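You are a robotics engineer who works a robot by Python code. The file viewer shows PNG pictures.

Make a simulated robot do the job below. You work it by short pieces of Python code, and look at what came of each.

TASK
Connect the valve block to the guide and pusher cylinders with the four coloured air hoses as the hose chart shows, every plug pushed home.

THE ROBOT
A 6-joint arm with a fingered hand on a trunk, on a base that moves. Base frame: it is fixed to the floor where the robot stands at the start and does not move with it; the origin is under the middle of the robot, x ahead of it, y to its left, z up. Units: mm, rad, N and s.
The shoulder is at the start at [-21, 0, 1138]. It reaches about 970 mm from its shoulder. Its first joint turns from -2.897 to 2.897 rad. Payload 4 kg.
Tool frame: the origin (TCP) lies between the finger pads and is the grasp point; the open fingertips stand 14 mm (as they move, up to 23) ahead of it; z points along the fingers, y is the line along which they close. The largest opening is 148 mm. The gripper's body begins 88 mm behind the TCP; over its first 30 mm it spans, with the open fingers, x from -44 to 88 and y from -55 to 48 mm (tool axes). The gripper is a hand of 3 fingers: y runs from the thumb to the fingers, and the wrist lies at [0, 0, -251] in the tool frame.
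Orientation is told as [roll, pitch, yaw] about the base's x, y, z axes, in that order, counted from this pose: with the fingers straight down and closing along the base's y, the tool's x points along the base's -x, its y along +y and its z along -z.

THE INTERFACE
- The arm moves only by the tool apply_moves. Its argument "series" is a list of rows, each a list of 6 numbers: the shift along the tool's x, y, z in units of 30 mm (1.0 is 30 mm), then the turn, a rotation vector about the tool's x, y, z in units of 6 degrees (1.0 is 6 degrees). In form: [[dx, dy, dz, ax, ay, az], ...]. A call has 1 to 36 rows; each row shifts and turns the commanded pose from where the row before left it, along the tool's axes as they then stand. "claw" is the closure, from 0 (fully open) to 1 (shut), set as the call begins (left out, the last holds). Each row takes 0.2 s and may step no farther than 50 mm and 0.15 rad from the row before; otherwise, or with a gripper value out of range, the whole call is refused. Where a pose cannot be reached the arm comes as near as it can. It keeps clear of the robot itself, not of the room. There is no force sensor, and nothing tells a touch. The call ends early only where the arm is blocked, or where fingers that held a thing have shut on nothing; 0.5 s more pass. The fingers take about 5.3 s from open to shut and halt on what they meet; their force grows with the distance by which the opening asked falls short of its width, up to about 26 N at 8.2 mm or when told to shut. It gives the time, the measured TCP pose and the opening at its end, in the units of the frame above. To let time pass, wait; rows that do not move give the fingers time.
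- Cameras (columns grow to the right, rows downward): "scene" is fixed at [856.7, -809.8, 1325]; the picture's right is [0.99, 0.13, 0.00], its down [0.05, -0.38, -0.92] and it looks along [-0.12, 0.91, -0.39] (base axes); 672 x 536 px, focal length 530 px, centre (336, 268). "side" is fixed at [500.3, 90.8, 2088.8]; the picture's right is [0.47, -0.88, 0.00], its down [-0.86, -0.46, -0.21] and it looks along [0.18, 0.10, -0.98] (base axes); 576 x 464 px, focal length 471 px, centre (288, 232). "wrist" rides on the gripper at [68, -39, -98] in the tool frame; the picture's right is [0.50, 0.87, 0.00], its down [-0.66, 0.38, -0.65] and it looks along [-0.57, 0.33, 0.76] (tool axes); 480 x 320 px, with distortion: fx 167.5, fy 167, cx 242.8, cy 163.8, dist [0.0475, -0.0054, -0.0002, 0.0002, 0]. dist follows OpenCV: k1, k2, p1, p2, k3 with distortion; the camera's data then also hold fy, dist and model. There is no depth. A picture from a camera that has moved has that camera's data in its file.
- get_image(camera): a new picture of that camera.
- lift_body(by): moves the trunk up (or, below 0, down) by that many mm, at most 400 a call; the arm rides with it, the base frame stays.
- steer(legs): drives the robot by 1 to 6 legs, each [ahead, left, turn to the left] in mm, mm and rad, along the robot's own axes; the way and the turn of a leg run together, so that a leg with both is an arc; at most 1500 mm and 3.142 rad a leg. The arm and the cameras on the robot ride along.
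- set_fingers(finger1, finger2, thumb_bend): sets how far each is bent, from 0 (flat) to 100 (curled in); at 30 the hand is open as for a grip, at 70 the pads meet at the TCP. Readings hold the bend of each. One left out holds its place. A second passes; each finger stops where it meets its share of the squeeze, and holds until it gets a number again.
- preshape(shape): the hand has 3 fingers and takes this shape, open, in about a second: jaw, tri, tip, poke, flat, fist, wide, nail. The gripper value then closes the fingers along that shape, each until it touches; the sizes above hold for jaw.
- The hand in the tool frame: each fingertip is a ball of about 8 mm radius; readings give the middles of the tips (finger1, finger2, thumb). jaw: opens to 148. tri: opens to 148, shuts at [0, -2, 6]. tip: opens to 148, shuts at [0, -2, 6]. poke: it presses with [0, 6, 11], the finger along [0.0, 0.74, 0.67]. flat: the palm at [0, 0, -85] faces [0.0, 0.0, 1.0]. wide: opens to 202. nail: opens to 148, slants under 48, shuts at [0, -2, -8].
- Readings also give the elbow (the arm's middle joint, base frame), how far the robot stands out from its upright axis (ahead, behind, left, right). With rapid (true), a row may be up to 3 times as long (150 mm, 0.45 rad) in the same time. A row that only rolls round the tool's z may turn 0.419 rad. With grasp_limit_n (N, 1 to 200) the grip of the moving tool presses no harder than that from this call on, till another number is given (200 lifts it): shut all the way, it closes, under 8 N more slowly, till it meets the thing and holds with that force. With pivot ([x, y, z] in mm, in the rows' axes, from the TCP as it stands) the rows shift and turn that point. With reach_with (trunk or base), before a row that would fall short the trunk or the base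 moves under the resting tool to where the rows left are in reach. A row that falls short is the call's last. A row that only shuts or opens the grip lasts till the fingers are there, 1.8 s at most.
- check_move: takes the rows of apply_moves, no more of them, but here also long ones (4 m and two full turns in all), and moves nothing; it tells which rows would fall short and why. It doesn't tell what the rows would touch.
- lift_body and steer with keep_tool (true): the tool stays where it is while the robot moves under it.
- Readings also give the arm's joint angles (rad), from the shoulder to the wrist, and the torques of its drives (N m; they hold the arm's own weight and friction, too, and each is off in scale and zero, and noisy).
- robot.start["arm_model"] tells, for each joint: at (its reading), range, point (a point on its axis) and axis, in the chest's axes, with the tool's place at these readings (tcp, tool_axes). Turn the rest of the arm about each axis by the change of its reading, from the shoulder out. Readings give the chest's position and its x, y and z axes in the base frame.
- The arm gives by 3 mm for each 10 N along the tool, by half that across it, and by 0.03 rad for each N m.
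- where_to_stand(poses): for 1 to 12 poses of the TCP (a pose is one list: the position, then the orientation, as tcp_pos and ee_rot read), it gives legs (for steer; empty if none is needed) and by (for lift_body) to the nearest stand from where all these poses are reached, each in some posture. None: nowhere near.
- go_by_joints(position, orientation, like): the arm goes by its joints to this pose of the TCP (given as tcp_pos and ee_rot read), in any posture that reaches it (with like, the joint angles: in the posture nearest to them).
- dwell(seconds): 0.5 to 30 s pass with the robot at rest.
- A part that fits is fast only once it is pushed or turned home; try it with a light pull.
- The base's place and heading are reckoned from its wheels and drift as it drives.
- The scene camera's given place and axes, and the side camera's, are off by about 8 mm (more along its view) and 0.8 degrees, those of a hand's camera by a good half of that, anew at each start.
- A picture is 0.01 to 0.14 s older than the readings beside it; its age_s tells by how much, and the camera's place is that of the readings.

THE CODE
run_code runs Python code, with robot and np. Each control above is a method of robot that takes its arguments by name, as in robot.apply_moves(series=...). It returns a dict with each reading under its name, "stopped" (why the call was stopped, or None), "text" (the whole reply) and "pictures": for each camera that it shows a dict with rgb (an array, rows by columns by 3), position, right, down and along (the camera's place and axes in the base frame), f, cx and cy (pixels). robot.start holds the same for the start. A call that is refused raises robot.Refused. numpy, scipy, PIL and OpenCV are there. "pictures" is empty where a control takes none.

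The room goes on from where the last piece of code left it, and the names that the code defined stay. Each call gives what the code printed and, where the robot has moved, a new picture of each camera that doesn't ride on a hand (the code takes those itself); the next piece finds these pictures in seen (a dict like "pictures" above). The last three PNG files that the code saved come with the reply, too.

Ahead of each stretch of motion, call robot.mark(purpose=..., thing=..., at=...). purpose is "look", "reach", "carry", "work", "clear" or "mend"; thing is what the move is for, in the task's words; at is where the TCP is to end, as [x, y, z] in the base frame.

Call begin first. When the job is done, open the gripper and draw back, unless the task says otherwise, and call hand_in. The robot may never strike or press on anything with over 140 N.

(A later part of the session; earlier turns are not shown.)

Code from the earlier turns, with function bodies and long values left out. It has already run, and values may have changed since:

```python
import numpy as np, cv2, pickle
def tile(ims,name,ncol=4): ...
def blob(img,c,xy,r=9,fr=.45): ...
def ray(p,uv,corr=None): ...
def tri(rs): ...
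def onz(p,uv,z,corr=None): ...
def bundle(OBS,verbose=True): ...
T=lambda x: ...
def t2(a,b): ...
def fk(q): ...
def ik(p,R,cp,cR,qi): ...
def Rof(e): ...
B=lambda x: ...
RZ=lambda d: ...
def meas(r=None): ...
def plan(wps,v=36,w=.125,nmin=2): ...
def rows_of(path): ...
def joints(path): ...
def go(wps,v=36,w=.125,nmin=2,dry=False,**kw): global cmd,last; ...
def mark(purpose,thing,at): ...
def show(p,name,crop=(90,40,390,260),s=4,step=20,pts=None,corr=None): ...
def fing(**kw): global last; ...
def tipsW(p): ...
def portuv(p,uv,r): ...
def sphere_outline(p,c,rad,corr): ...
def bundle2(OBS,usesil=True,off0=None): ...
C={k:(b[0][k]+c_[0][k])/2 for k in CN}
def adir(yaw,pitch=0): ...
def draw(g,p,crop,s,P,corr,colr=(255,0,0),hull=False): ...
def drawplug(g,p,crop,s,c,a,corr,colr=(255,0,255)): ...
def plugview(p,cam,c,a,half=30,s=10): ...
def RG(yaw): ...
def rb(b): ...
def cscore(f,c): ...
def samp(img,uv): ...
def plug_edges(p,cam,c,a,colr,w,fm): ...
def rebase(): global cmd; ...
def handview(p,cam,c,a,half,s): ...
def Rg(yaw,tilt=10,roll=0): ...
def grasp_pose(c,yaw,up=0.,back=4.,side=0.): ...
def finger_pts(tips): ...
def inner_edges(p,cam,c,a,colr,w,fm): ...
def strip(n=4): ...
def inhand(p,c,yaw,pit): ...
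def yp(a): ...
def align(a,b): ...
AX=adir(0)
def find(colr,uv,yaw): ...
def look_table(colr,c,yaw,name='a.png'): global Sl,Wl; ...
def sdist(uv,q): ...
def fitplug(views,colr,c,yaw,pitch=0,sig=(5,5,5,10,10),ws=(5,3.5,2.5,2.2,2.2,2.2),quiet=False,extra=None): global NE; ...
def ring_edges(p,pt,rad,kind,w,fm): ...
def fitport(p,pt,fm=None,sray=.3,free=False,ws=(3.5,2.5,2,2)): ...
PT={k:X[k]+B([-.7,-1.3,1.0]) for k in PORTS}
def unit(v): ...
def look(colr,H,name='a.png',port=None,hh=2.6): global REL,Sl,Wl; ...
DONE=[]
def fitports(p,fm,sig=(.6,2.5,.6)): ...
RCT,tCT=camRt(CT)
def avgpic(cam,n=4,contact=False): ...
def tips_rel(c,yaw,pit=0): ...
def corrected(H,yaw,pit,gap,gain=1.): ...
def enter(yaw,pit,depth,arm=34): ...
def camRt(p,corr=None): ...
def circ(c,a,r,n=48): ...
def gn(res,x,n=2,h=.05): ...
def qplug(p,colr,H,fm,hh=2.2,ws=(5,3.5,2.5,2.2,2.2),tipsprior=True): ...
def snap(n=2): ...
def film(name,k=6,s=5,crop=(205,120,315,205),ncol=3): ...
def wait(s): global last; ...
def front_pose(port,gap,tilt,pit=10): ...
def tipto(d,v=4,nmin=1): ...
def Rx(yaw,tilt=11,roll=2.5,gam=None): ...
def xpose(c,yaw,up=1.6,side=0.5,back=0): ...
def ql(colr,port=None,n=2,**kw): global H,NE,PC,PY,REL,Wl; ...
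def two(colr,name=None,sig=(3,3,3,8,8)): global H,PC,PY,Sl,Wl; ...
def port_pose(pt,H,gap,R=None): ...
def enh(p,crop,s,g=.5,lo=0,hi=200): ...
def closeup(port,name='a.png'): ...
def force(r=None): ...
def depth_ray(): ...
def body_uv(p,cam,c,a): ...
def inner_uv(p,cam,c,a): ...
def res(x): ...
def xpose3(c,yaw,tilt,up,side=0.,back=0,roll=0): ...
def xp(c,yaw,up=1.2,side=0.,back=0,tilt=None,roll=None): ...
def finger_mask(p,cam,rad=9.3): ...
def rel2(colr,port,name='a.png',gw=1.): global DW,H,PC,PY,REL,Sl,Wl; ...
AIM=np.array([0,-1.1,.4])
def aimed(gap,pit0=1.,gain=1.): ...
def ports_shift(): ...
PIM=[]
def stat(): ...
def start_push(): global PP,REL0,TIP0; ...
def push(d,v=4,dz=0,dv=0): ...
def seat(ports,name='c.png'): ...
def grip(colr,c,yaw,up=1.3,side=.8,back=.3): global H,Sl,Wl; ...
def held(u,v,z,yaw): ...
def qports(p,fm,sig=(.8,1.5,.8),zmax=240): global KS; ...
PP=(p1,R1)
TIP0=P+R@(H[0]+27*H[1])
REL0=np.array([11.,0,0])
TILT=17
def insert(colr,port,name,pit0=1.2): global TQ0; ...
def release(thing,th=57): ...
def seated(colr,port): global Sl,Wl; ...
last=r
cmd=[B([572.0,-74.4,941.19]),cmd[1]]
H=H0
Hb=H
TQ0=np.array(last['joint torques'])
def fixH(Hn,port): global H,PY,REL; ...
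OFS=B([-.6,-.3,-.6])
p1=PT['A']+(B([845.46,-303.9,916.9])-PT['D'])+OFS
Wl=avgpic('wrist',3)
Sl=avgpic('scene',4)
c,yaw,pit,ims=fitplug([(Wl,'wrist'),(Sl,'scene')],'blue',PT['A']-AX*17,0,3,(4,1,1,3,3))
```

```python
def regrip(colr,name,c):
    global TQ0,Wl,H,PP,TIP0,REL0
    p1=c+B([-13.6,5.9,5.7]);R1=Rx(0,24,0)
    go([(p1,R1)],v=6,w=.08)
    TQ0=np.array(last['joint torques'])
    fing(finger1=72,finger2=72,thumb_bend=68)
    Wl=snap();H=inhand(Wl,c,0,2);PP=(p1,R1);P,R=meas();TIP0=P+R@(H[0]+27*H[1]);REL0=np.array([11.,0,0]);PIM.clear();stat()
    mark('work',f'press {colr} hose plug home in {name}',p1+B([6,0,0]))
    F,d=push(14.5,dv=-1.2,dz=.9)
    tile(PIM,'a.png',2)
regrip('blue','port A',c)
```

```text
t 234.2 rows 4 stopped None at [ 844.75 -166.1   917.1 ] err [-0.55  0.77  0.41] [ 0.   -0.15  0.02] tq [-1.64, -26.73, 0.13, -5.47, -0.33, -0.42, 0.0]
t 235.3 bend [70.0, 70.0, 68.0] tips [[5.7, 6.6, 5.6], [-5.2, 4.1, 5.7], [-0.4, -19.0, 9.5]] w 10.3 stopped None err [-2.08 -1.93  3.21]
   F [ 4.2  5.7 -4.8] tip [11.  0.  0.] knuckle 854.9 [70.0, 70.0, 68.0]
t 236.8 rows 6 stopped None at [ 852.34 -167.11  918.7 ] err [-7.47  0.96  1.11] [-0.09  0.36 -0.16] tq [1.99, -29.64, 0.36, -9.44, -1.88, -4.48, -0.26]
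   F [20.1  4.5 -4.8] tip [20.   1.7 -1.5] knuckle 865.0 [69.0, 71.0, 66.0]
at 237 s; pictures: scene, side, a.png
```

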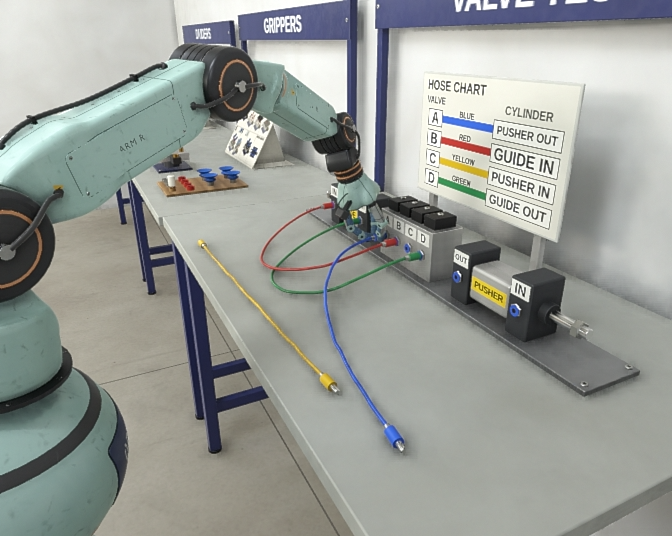

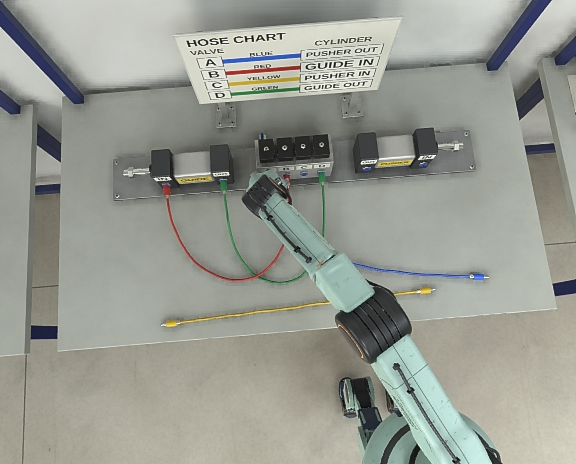

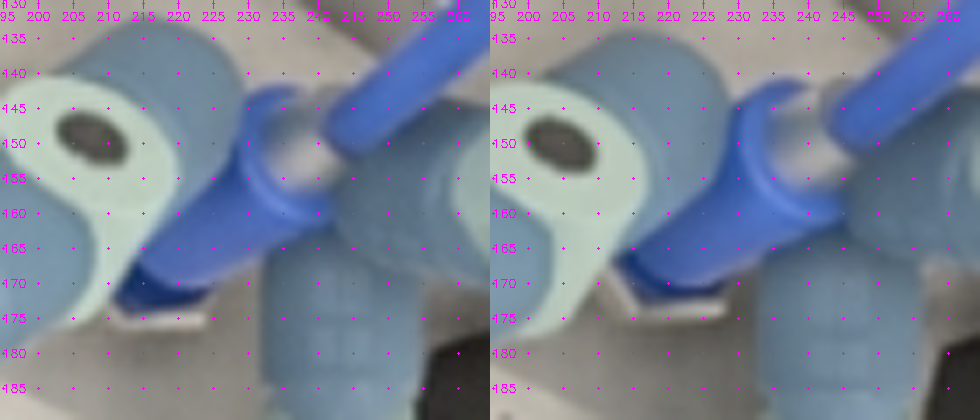

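```python
F,d=push(17,dv=-1.5,dz=1)
mark('work','light pull on blue hose plug in port A',PP[0]+B([2,-1,1]))
F,d=push(2,v=6,dv=-1.2,dz=1)
tile(PIM,'a.png',2)
```

```text
t 237.5 rows 2 stopped None at [ 852.89 -166.99  918.9 ] err [-9.42  1.38  1.21] [-0.17  0.52 -0.24] tq [4.24, -30.17, 0.16, -10.87, -2.8, -5.87, -0.33]
   F [28.4  4.8 -6.9] tip [20.6  1.8 -1.5] knuckle 866.2 [69.0, 71.0, 66.0]
t 238.9 rows 5 stopped None at [ 847.72 -168.51  919.5 ] err [ 0.41 -0.44  1.81] [ 0.06 -0.49  0.19] tq [-3.83, -22.97, 0.12, -3.43, 0.64, 1.2, 0.09]
   F [-7.9 -0.4 -0.6] tip [15.6  0.6 -0.1] knuckle 860.1 [69.0, 70.0, 67.0]
at 239 s; pictures: scene, side, a.png
```

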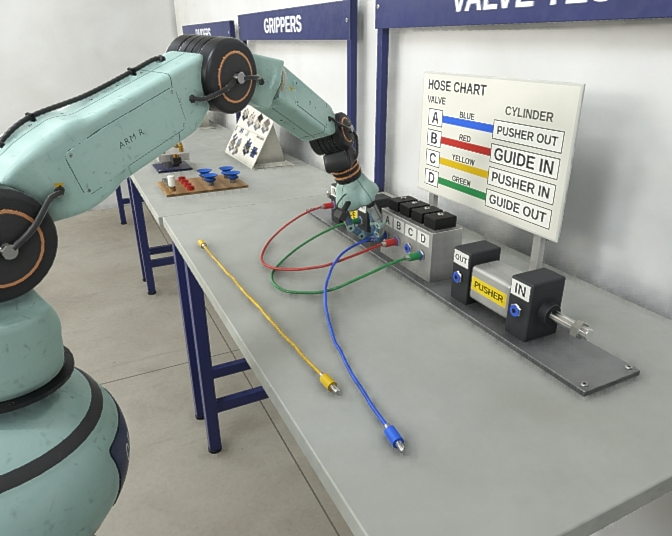

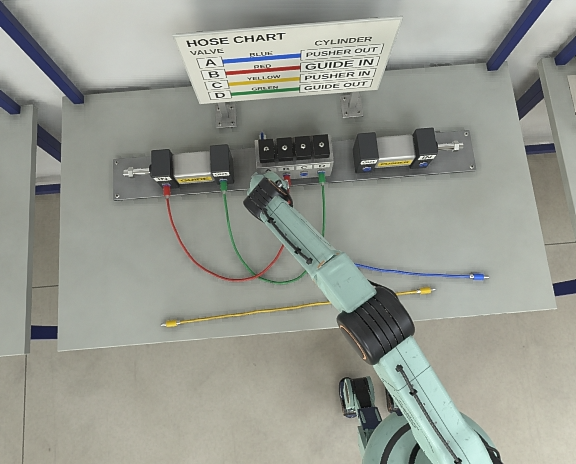

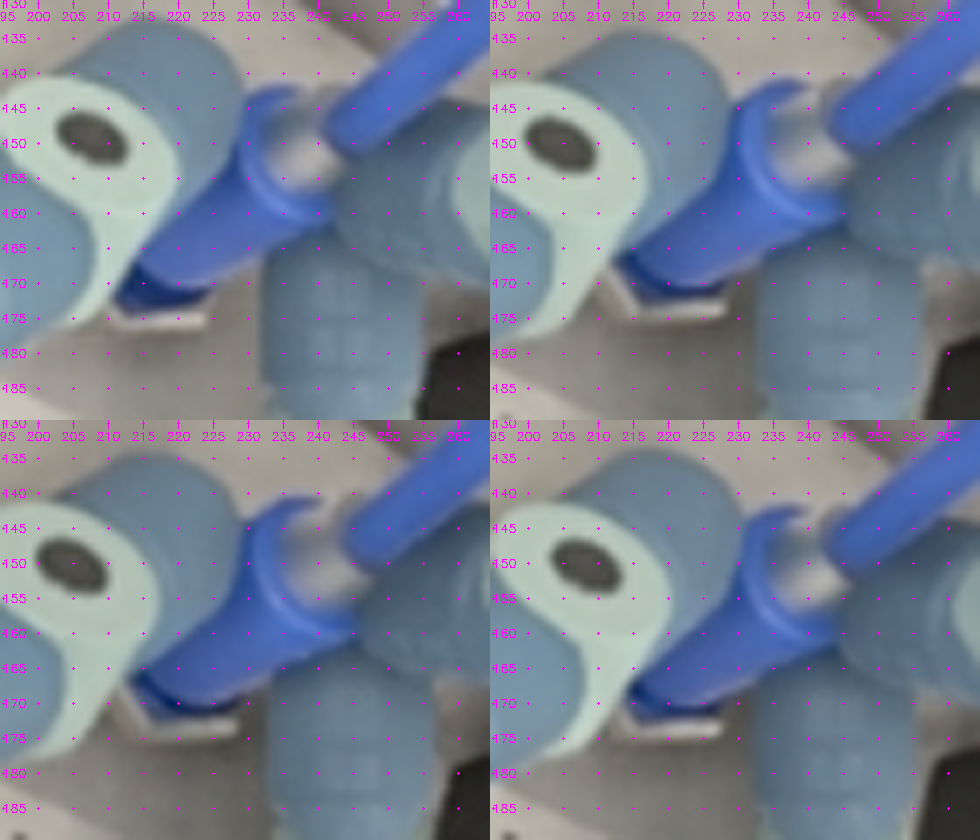

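```python
ROLL=1.5
release('blue hose plug in port A',58.5);DONE.append('A')
ims0=seated('blue','A')
c,yaw,_,ims=find('blue',(478,277),-98);tile(ims0+ims,'b.png',2)
hv=xp(c,yaw,18,2)
wps=[(B([790,-215,972]),Rx(-8,22,ROLL)),(B([600,-620,935]),Rx(-85,18,ROLL)),hv]
go(wps+[xp(c,yaw)],dry=True)
```

```text
t 240.2 bend [67.0, 69.0, 61.0] tips [[9.9, 8.1, 7.1], [-7.8, 7.0, 5.5], [0.8, -32.1, 8.5]] w 26.7 stopped None err [-1.59  0.51 -1.39]
t 241.6 rows 5 stopped None at [ 830.72 -162.9   947.1 ] err [-0.59  1.17  1.41] [ 0.05 -0.14  0.15] tq [-2.05, -25.19, 0.19, -5.55, -0.41, -0.44, 0.01]
plug [ 863.37 -174.06  912.51    1.45    8.83] n [44, 25] 26 rms px 0.3 sig [0.62 0.23 0.4  0.87 1.18]
SEAT [-12.18  -0.82  -0.27]
plug [ 575.15 -695.53  857.92  -96.27    0.05] n [23, 53] 0 rms px 0.16 sig [0.25 0.44 0.31 1.29 0.5 ]
rows 20 ikerr 0.0 
 [-0.58  0.35  0.    1.05 -0.67  0.44 -0.93] [ 0.21  0.91  0.    2.1  -0.41  0.75  0.34] [0.08 0.08 0.   0.13 0.05 0.04 0.11]
every row is in reach
fingertips at the last pose, as now bent (base frame): [[865.0, -243.0, 860.0], [875.0, -258.0, 865.0], [840.0, -271.0, 863.0]]
at 242 s; pictures: scene, side, b.png
```

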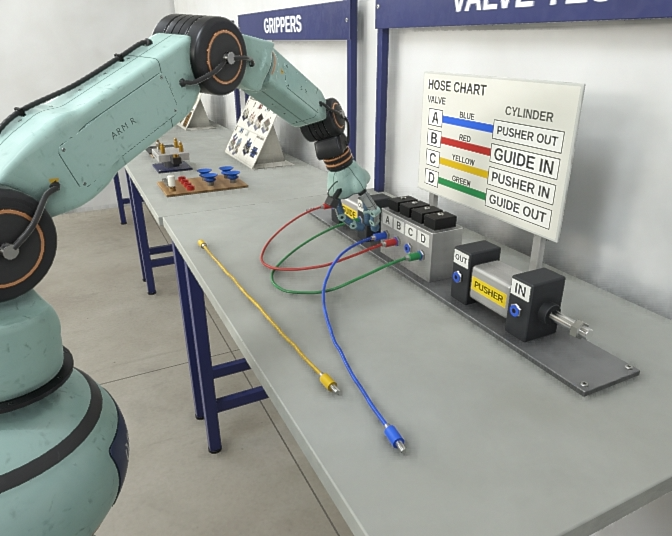

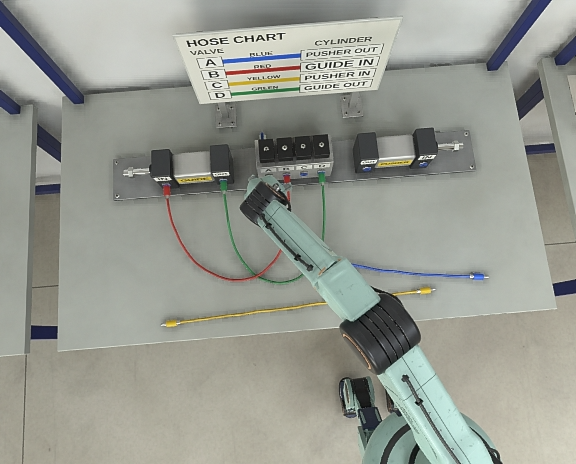

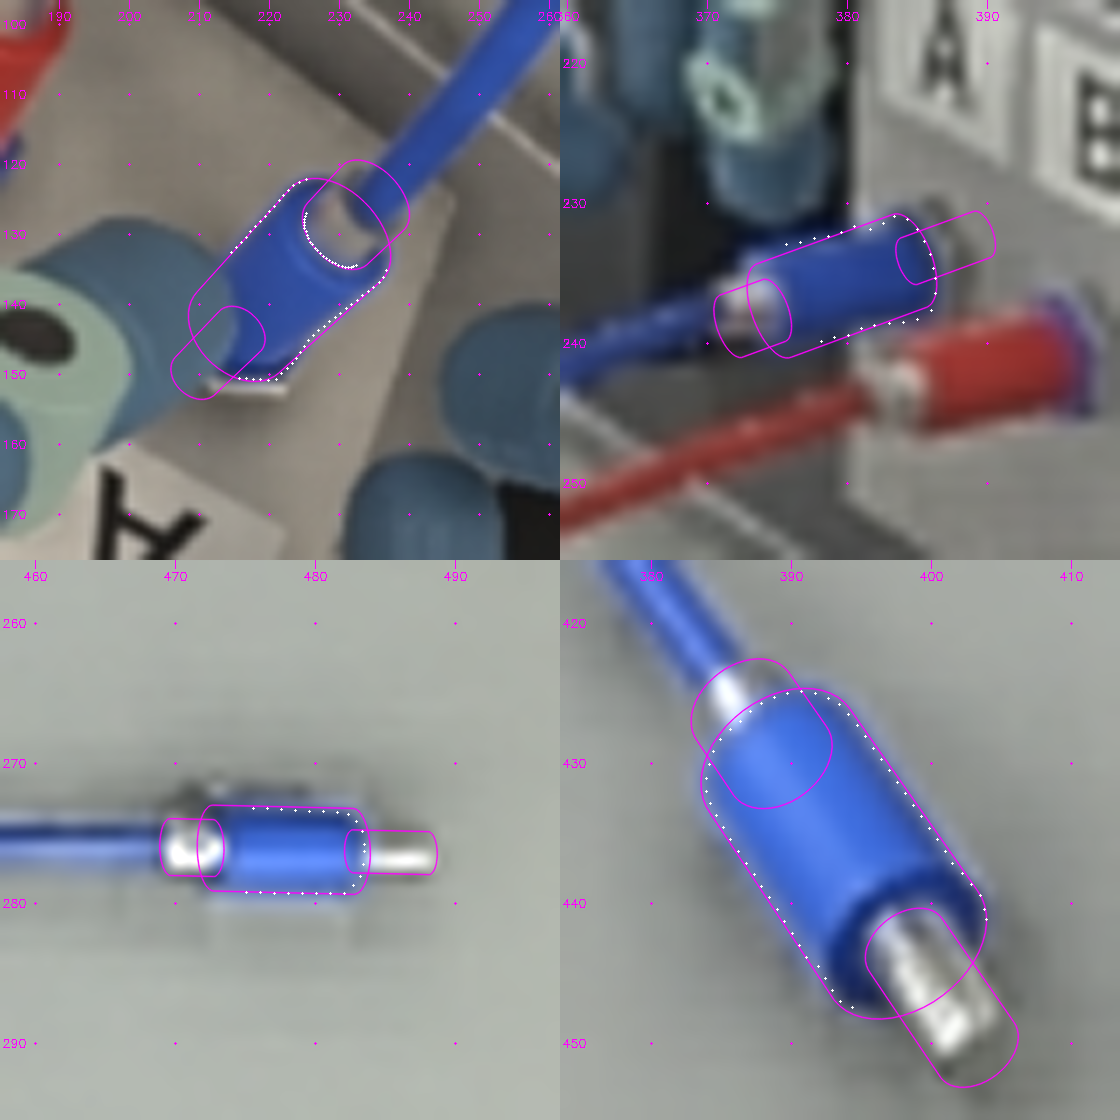

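```python
mark('reach','blue hose free plug',xp(c,yaw)[0])
go(wps)
c,yaw=look_table('blue',c,yaw)
seat(['A','B','GI','GO'])
```

```text
t 245.9 rows 19 stopped None at [ 588.45 -685.14  883.2 ] err [ 0.55 -1.16 -1.08] [-0.17  0.11 -0.03] tq [-0.02, -18.06, 0.19, -3.09, -0.26, 0.2, 0.0]
plug [ 574.34 -696.97  857.59  -96.45    0.04] n [56] 26 rms px 0.14 sig [0.1  0.22 0.15 0.56 0.28]
[-22.    16.5   17.86  -2.84  20.08  23.55]
at 246 s; pictures: scene, side, a.png, c.png
```

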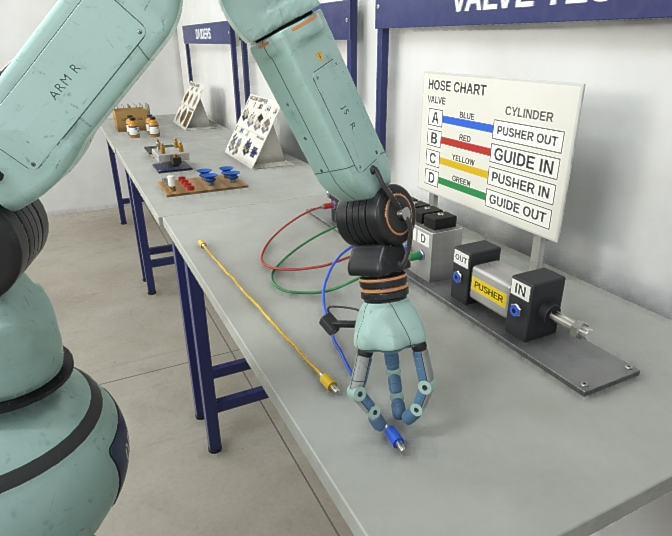

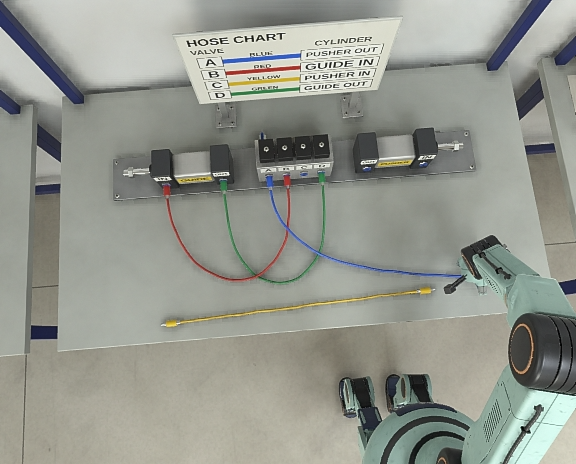

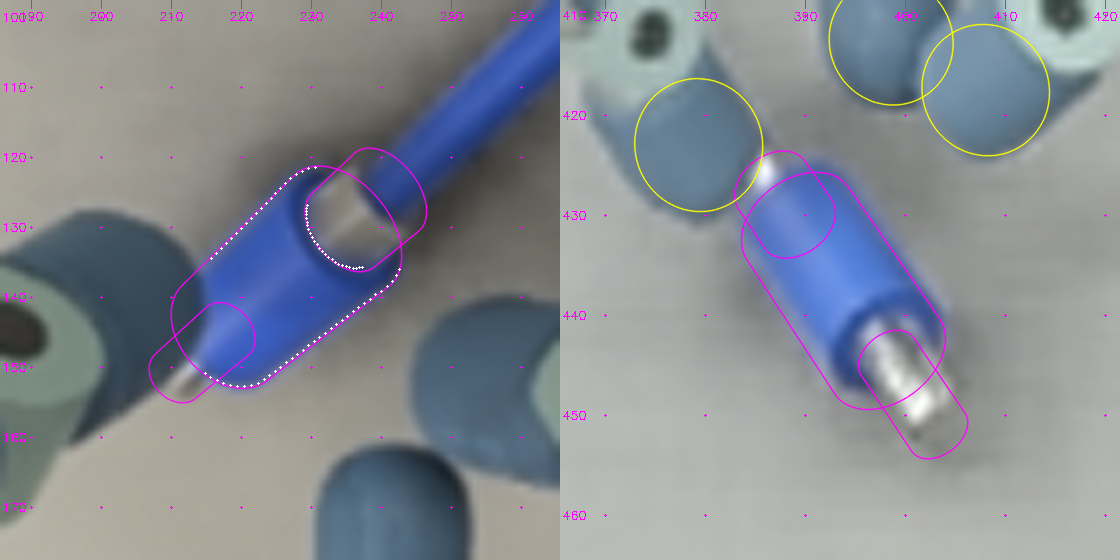

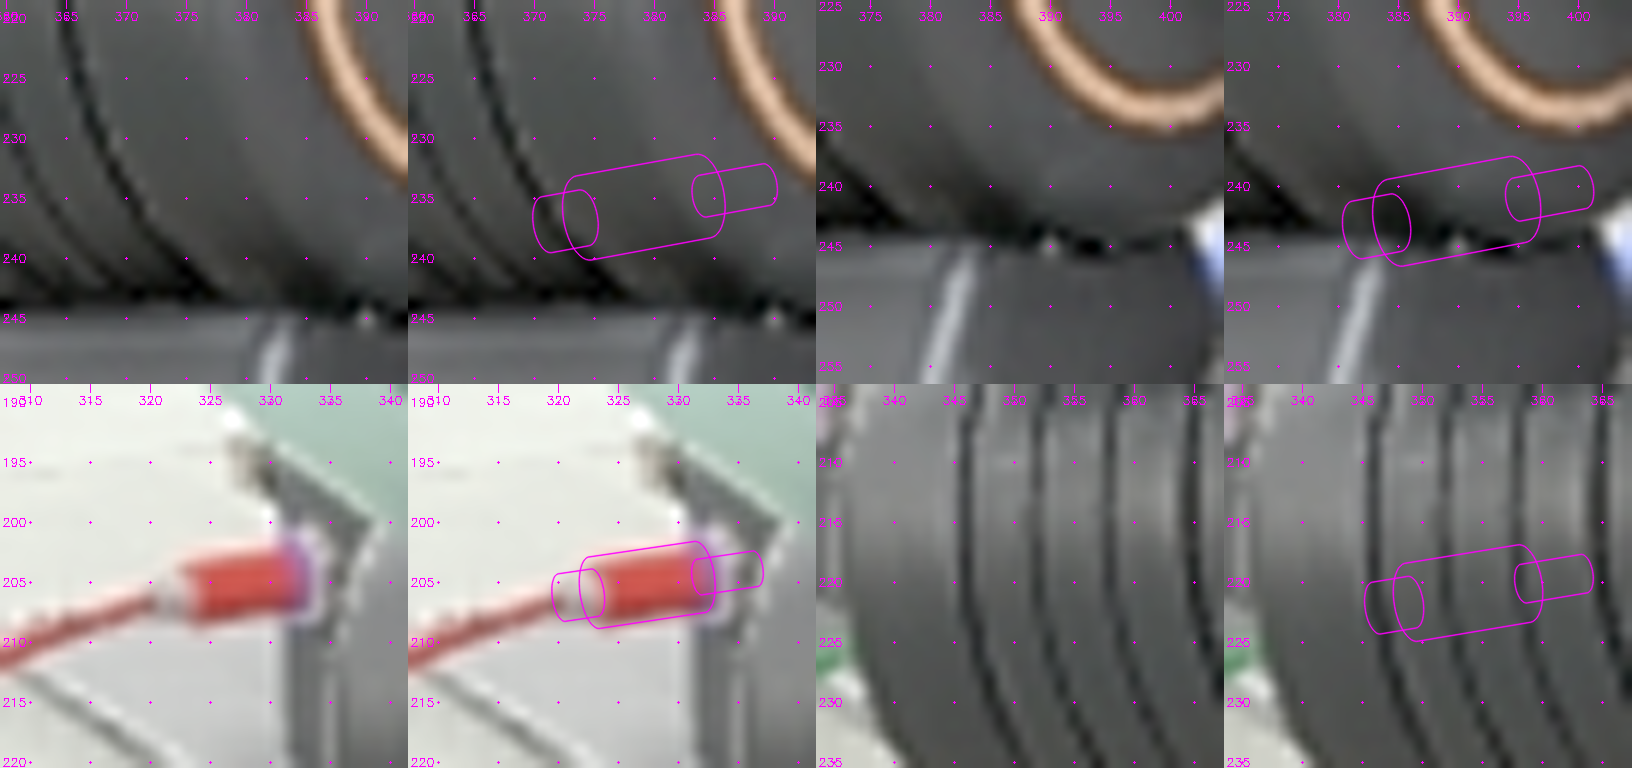

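```python
print(last['fingertips'])
grip('blue',c,yaw,-0.2,.3,.3)
```

```text
[[9.2, 6.0, 5.9], [-11.1, 6.5, 6.2], [0.3, -29.4, 5.7]]
t 247.1 rows 4 stopped None at [ 585.95 -684.94  867.3 ] err [0.47 0.03 1.22] [-0.28 -0.06  0.2 ] tq [0.74, -16.88, 0.18, -2.49, -0.2, 0.24, -0.02]
t 248.4 bend [70.0, 69.0, 68.0] tips [[6.5, 7.8, 4.7], [-5.6, 9.4, 6.1], [0.5, -15.4, 8.0]] w 8.9 stopped None err [-1.96  1.62  1.12]
plug [ 579.13 -695.64  858.57  -95.34   -0.41] n [22] 16 rms px 0.15 sig [0.45 1.17 0.77 0.96 0.79]
[[-18.1, 10.3, 2.2], [-6.5, 13.5, 4.5], [-8.4, -11.8, 1.4]]
(array([-8.55, -4.78, 12.09]), array([-0.94, -0.13,  0.3 ]))
at 250 s; pictures: scene, side, a.png
```

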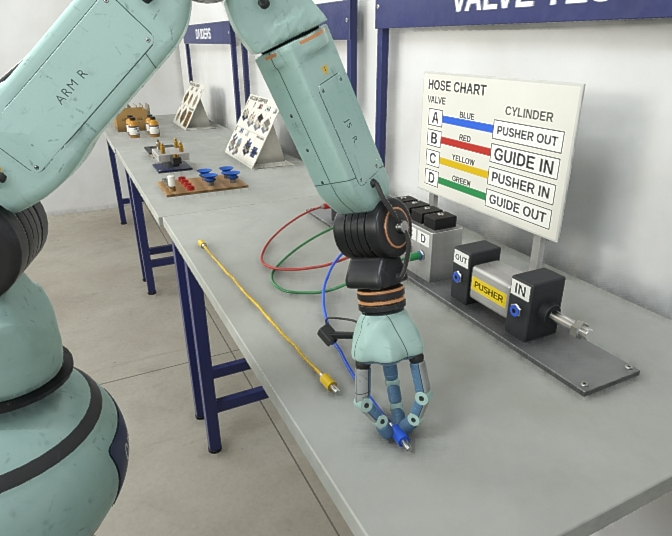

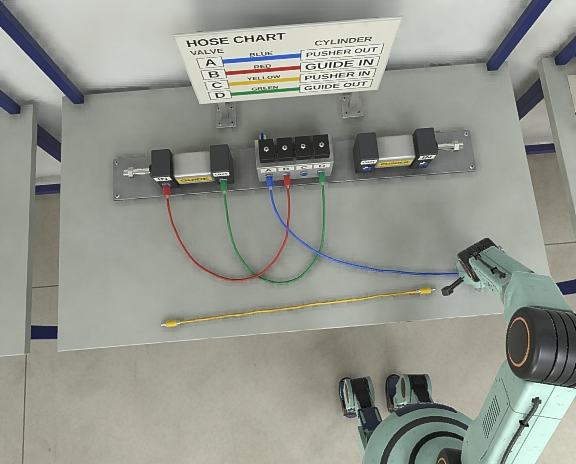

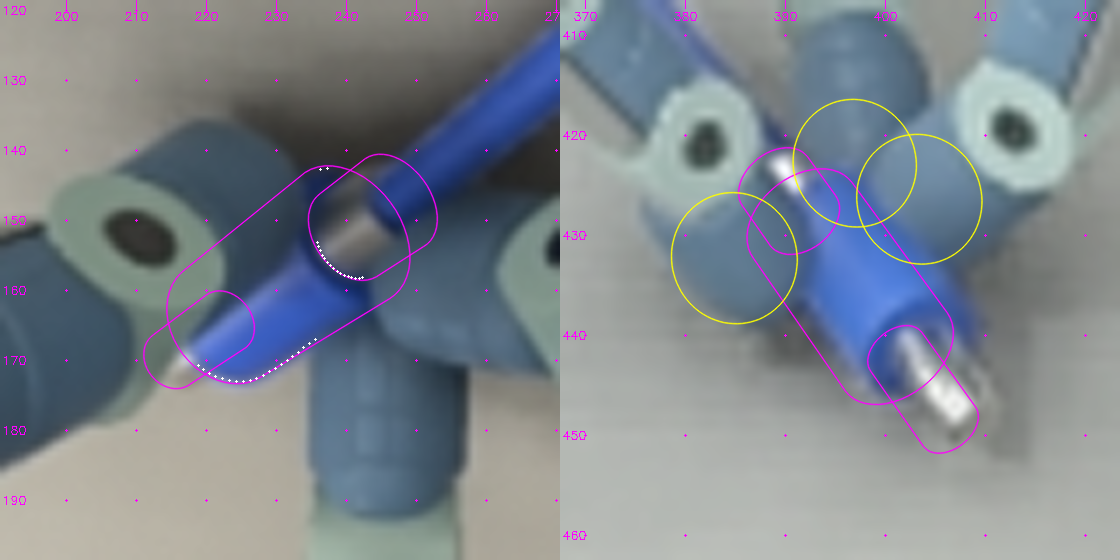

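```python
H=(np.array([-8.3,-5.2,11.8]),unit(np.array([-.948,-.15,.28])))
pp=port_pose(PT['PO']+B(AIM)+B([0,0,-1.3]),H,7,Rx(0,TILT,ROLL))
mark('carry','blue hose plug to PUSHER OUT',pp[0])
p0,R0=cmd
go([(p0+B([3,2,25]),R0),held(650,-670,915,-70),held(745,-570,922,-36),held(802,-462,918,-8),held(822,-434,913,0)],v=26,w=.11)
TQ0=np.array(last['joint torques'])
rel2('blue','PO');print(last['bend'],last['fingertips'])
```

```text
t 254.3 rows 19 stopped None at [ 810.3  -428.85  921.8 ] err [ 0.25  1.54 -0.1 ] [ 0.07 -0.2   0.14] tq [-0.22, -23.28, 0.32, -4.82, 0.01, -0.46, -0.05]
plug [ 823.5  -432.16  912.76    0.42    1.35] n [19, 5] 16 rms px 0.14 sig [0.94 0.48 0.68 0.92 0.9 ]
REL [-24.18   0.1    0.65] shift [-0.35  0.27 -0.83] [('PO', 10), ('PO', 9)] H [-9.29 -4.29 13.14] [-95.46 -14.53  26.  ] [[-18.0, 8.7, 4.0], [-6.1, 11.2, 6.9], [-9.1, -12.5, 2.6]] knuckle u 829.5 tilt 16.4
[70.0, 69.0, 68.0] [[5.6, 6.9, 4.8], [-6.9, 7.6, 5.2], [0.5, -15.4, 8.0]]
at 254 s; pictures: scene, side, a.png
```

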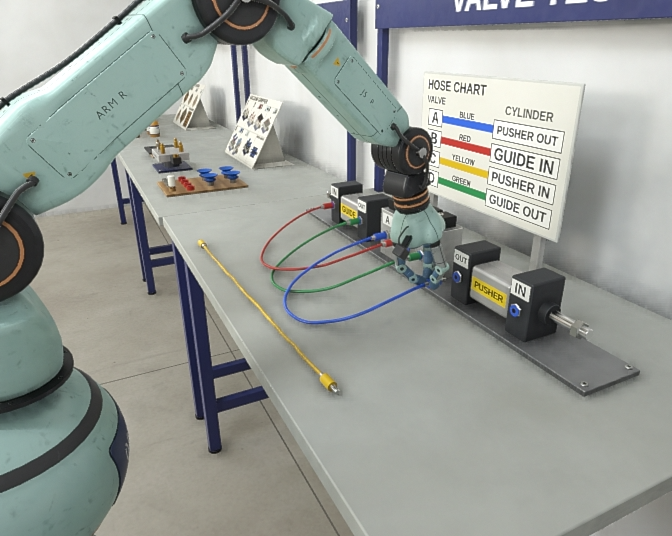

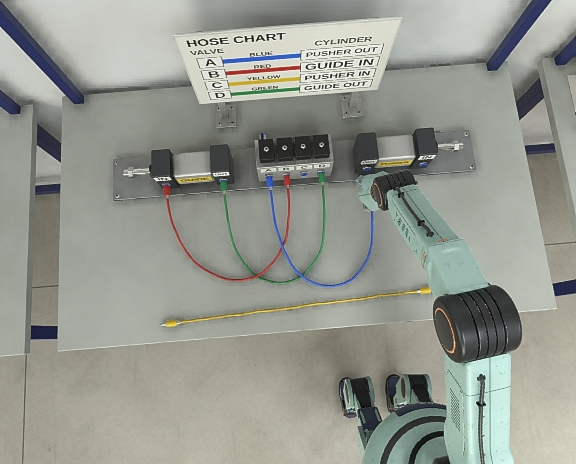

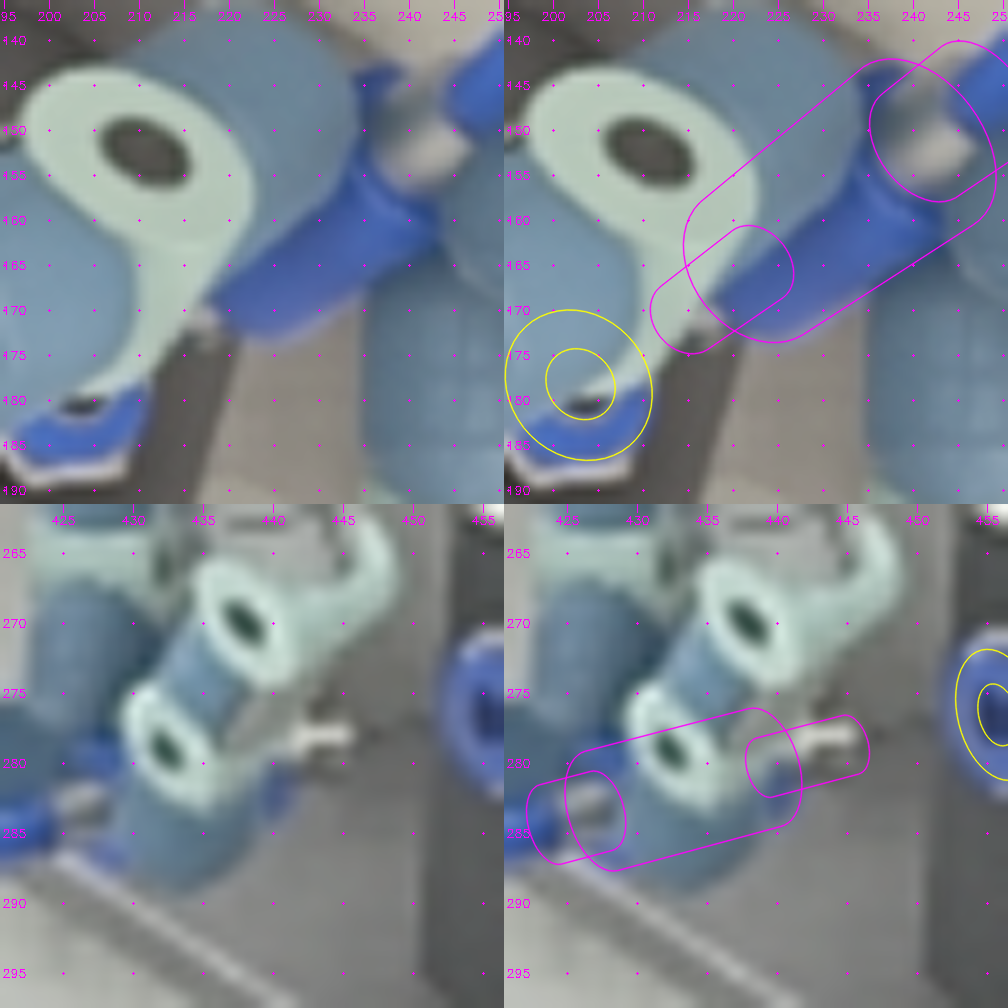

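```python
Hb=(H[0]+1.8*unit(tCT-H[0]),unit(H[1]+np.array([0,-.008,.003])));print(Hb)
def insert2(colr,port,name,Hb,pit0=1.0):
    global TQ0
    fixH(Hb,port)
    mark('work',f'push {colr} hose plug into {name}',aimed(-15)[0])
    go([aimed(3.0,pit0,.7)],v=8)
    TQ0=np.array(last['joint torques'])
    rel2(colr,port,'b.png');fixH(Hb,port)
    if abs(REL[1]-AIM[1])<1.7 and abs(REL[2]-AIM[2])<1.7:
        start_push()
        F,d=push(5)
        if F<8.5:F,d=push(22,v=6)
        tile(PIM,'a.png',2)
insert2('blue','PO','PUSHER OUT',Hb)
```

```text
(array([-8.3 , -4.74, 11.71]), array([-0.95, -0.15,  0.26]))
REL [-25.46  -0.75   1.67] PY [-0.   1.2]
t 255.9 rows 5 stopped None at [ 832.72 -430.73  920.8 ] err [0.2  0.03 0.08] [-0.28 -0.21  0.09] tq [-0.63, -23.1, 0.18, -5.17, -0.06, -0.3, -0.02]
plug [ 845.11 -432.83  912.05    0.06    1.5 ] n [14, 2] 17 rms px 0.15 sig [1.1  0.57 0.83 1.23 1.36]
REL [-2.58 -0.74  0.02] shift [-0.11 -0.44 -0.32] [('C', 0), ('C', 0), ('PO', 8), ('PO', 0)] H [-8.97 -4.38 12.43] [-95.51 -15.08  25.5 ] [[-17.6, 8.8, 3.4], [-5.6, 11.4, 6.2], [-8.5, -12.4, 2.1]] knuckle u 852.1 tilt 16.3
REL [-3.36 -1.28  0.31] PY [-0.1  1. ]
t 256.9 rows 4 stopped None at [ 838.94 -431.08  921.1 ] err [-1.94 -0.48  0.27] [-0.35 -0.19 -0.08] tq [-1.21, -23.8, 0.25, -6.53, 0.04, -1.51, -0.09]
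   F [ 4.9  1.4 -1.4] tip [ 2.8 -1.7  0.6] knuckle 858.7 [70.0, 69.0, 68.0]
t 258.1 rows 5 stopped None at [ 849.23 -430.52  921.9 ] err [-8.66  0.08  1.07] [-0.34  0.51 -0.33] tq [-0.39, -27.09, 0.25, -11.36, -0.29, -6.76, -0.2]
   F [26.4  2.7 -8.2] tip [13.  -1.3  0.9] knuckle 869.2 [69.0, 70.0, 68.0]
at 258 s; pictures: scene, side, b.png, a.png
```

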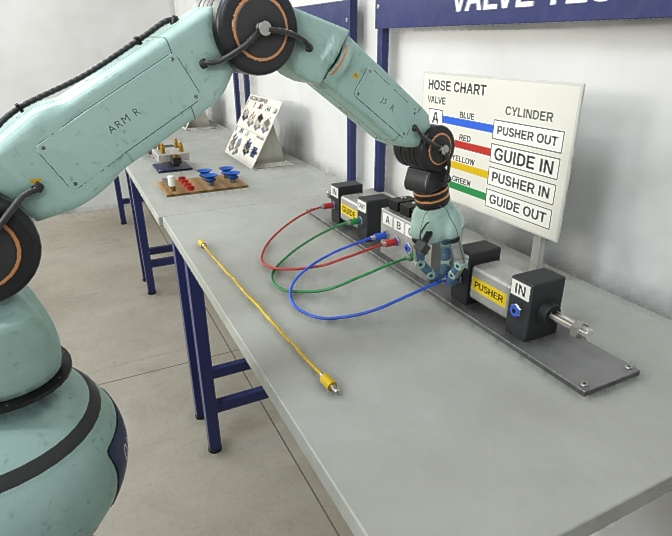

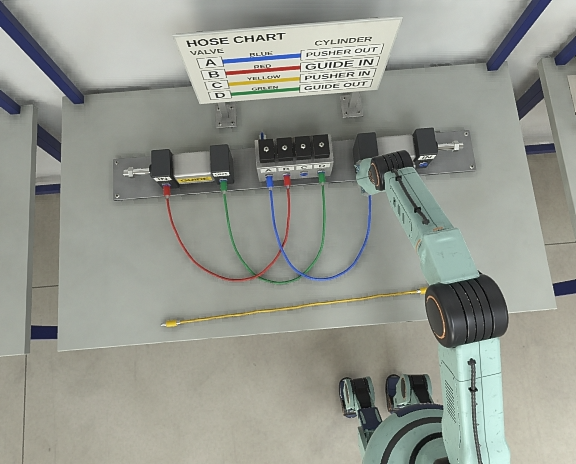

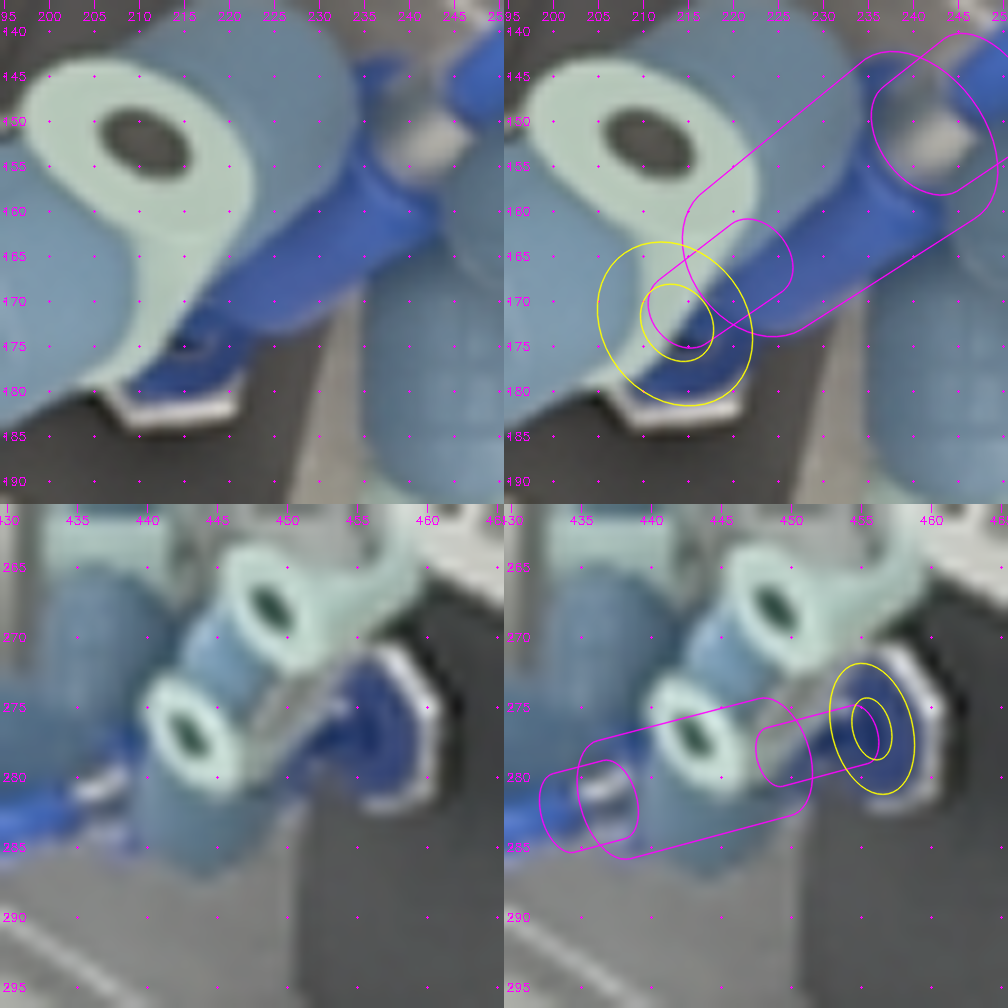

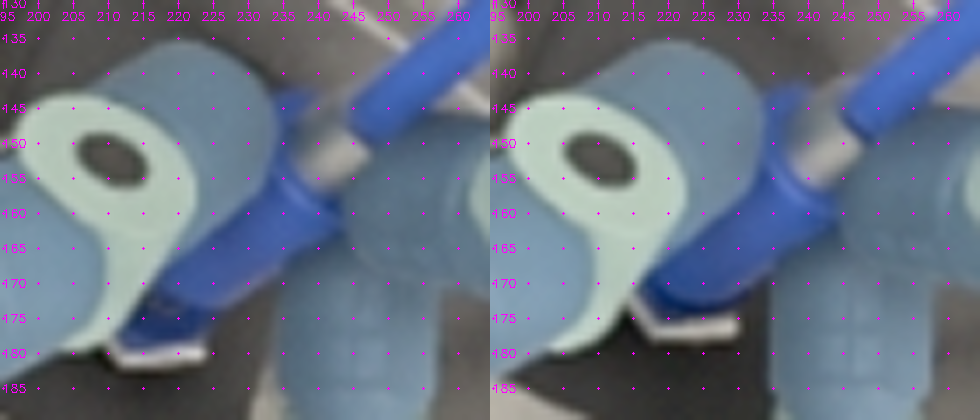

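```python
mark('work','light pull on blue hose plug in PUSHER OUT',PP[0]+B([9,0,0]))
F,d=push(9,v=6)
tile(PIM[-2:],'a.png',2)
```

```text
t 259.0 rows 4 stopped None at [ 846.81 -430.37  919.9 ] err [ 1.93  0.23 -0.93] [-0.32 -0.36 -0.03] tq [-1.47, -21.85, 0.18, -3.09, 0.16, 1.31, -0.04]
   F [-6.8  0.4  1.2] tip [10.7 -1.  -0.5] knuckle 865.5 [70.0, 69.0, 68.0]
at 259 s; pictures: scene, side, a.png
```

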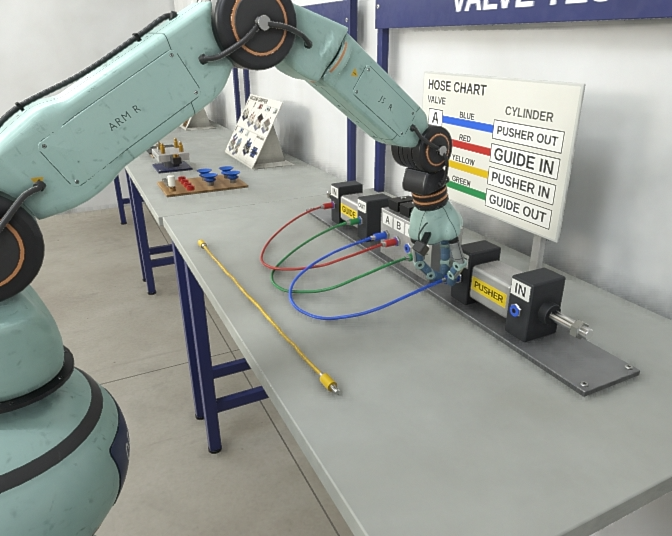

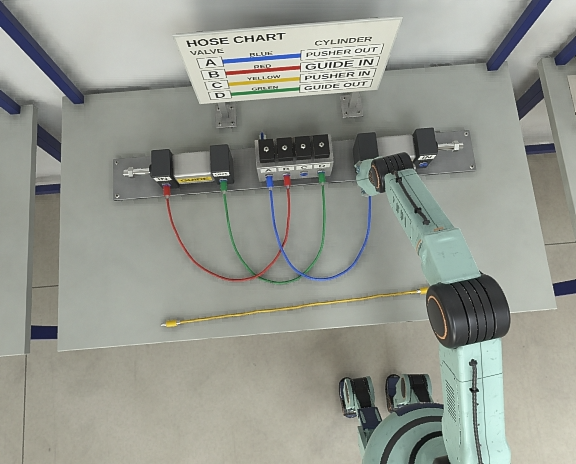

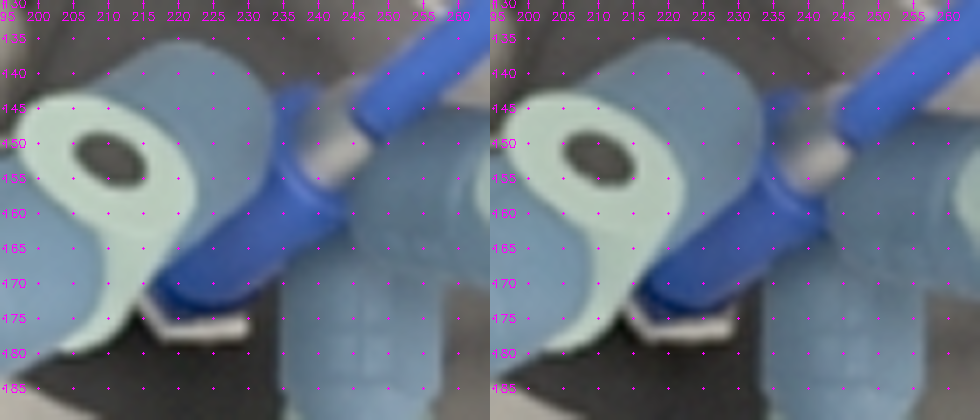

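```python
release('blue hose plug in PUSHER OUT',58.5);DONE.append('PO')
seat(['PO','A'])
cyL,yyL,_,i1=find('yellow',(171,323),92)
ps=avgpic('scene');uv=blob(ps['rgb'],'yellow',(328,383),8)
cyR,yyR,_,i2=fitplug([(ps,'scene')],'yellow',onz(ps,uv,857.6,C['scene']),-88,0,(4,4,.2,20,.5));tile(i1+i2,'a.png',3)
cp=np.array(last['chest position']);cR=np.array(last['chest axes']).T
for u_,v_,y_ in((521,108,92),(530,-20,96),(535,-60,98),(540,-60,103),(550,-80,105)):
    q=np.array([-.7,.7,0,1.5,0.3,.6,-2.7]);q,e=ik(*xp(B([u_,v_,0]),y_),cp,cR,q);print(u_,v_,y_,q,e)
```

```text
t 260.2 bend [69.0, 68.0, 57.0] tips [[7.2, 7.6, 5.7], [-7.2, 7.8, 6.7], [0.0, -35.0, 7.5]] w 28.7 stopped None err [-0.77  1.03  0.37]
t 261.6 rows 5 stopped None at [ 825.53 -426.74  948.7 ] err [-3.35 -0.14 -0.13] [-0.36 -0.08  0.03] tq [-0.25, -22.66, 0.07, -5.5, 0.01, -0.2, -0.06]
plug [522.41 108.82 858.06  91.94  -0.  ] n [23, 13] 0 rms px 0.13 sig [0.52 0.81 0.29 3.91 0.5 ]
plug [ 551.39 -552.73  857.59  -86.92    0.03] n [42] 0 rms px 0.19 sig [0.28 0.66 0.2  1.84 0.5 ]
521 108 92 [-1.    0.99  0.    1.18  0.15  0.69 -2.47] 3.6640073462065184e-13
530 -20 96 [-0.85  0.77  0.    1.63  0.32  0.5  -2.85] 3.20999670047021e-13
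535 -60 98 [-0.79  0.72  0.    1.73  0.38  0.48 -3.  ] 1.0241719043747725e-13
540 -60 103 [-0.77  0.74  0.    1.69  0.37  0.53 -3.09] 2.3177591853054325e-13
550 -80 105 [-0.73  0.73  0.    1.7   0.39  0.55 -3.18] 1.9734701384461763e-13
at 262 s; pictures: scene, side, c.png, a.png
```

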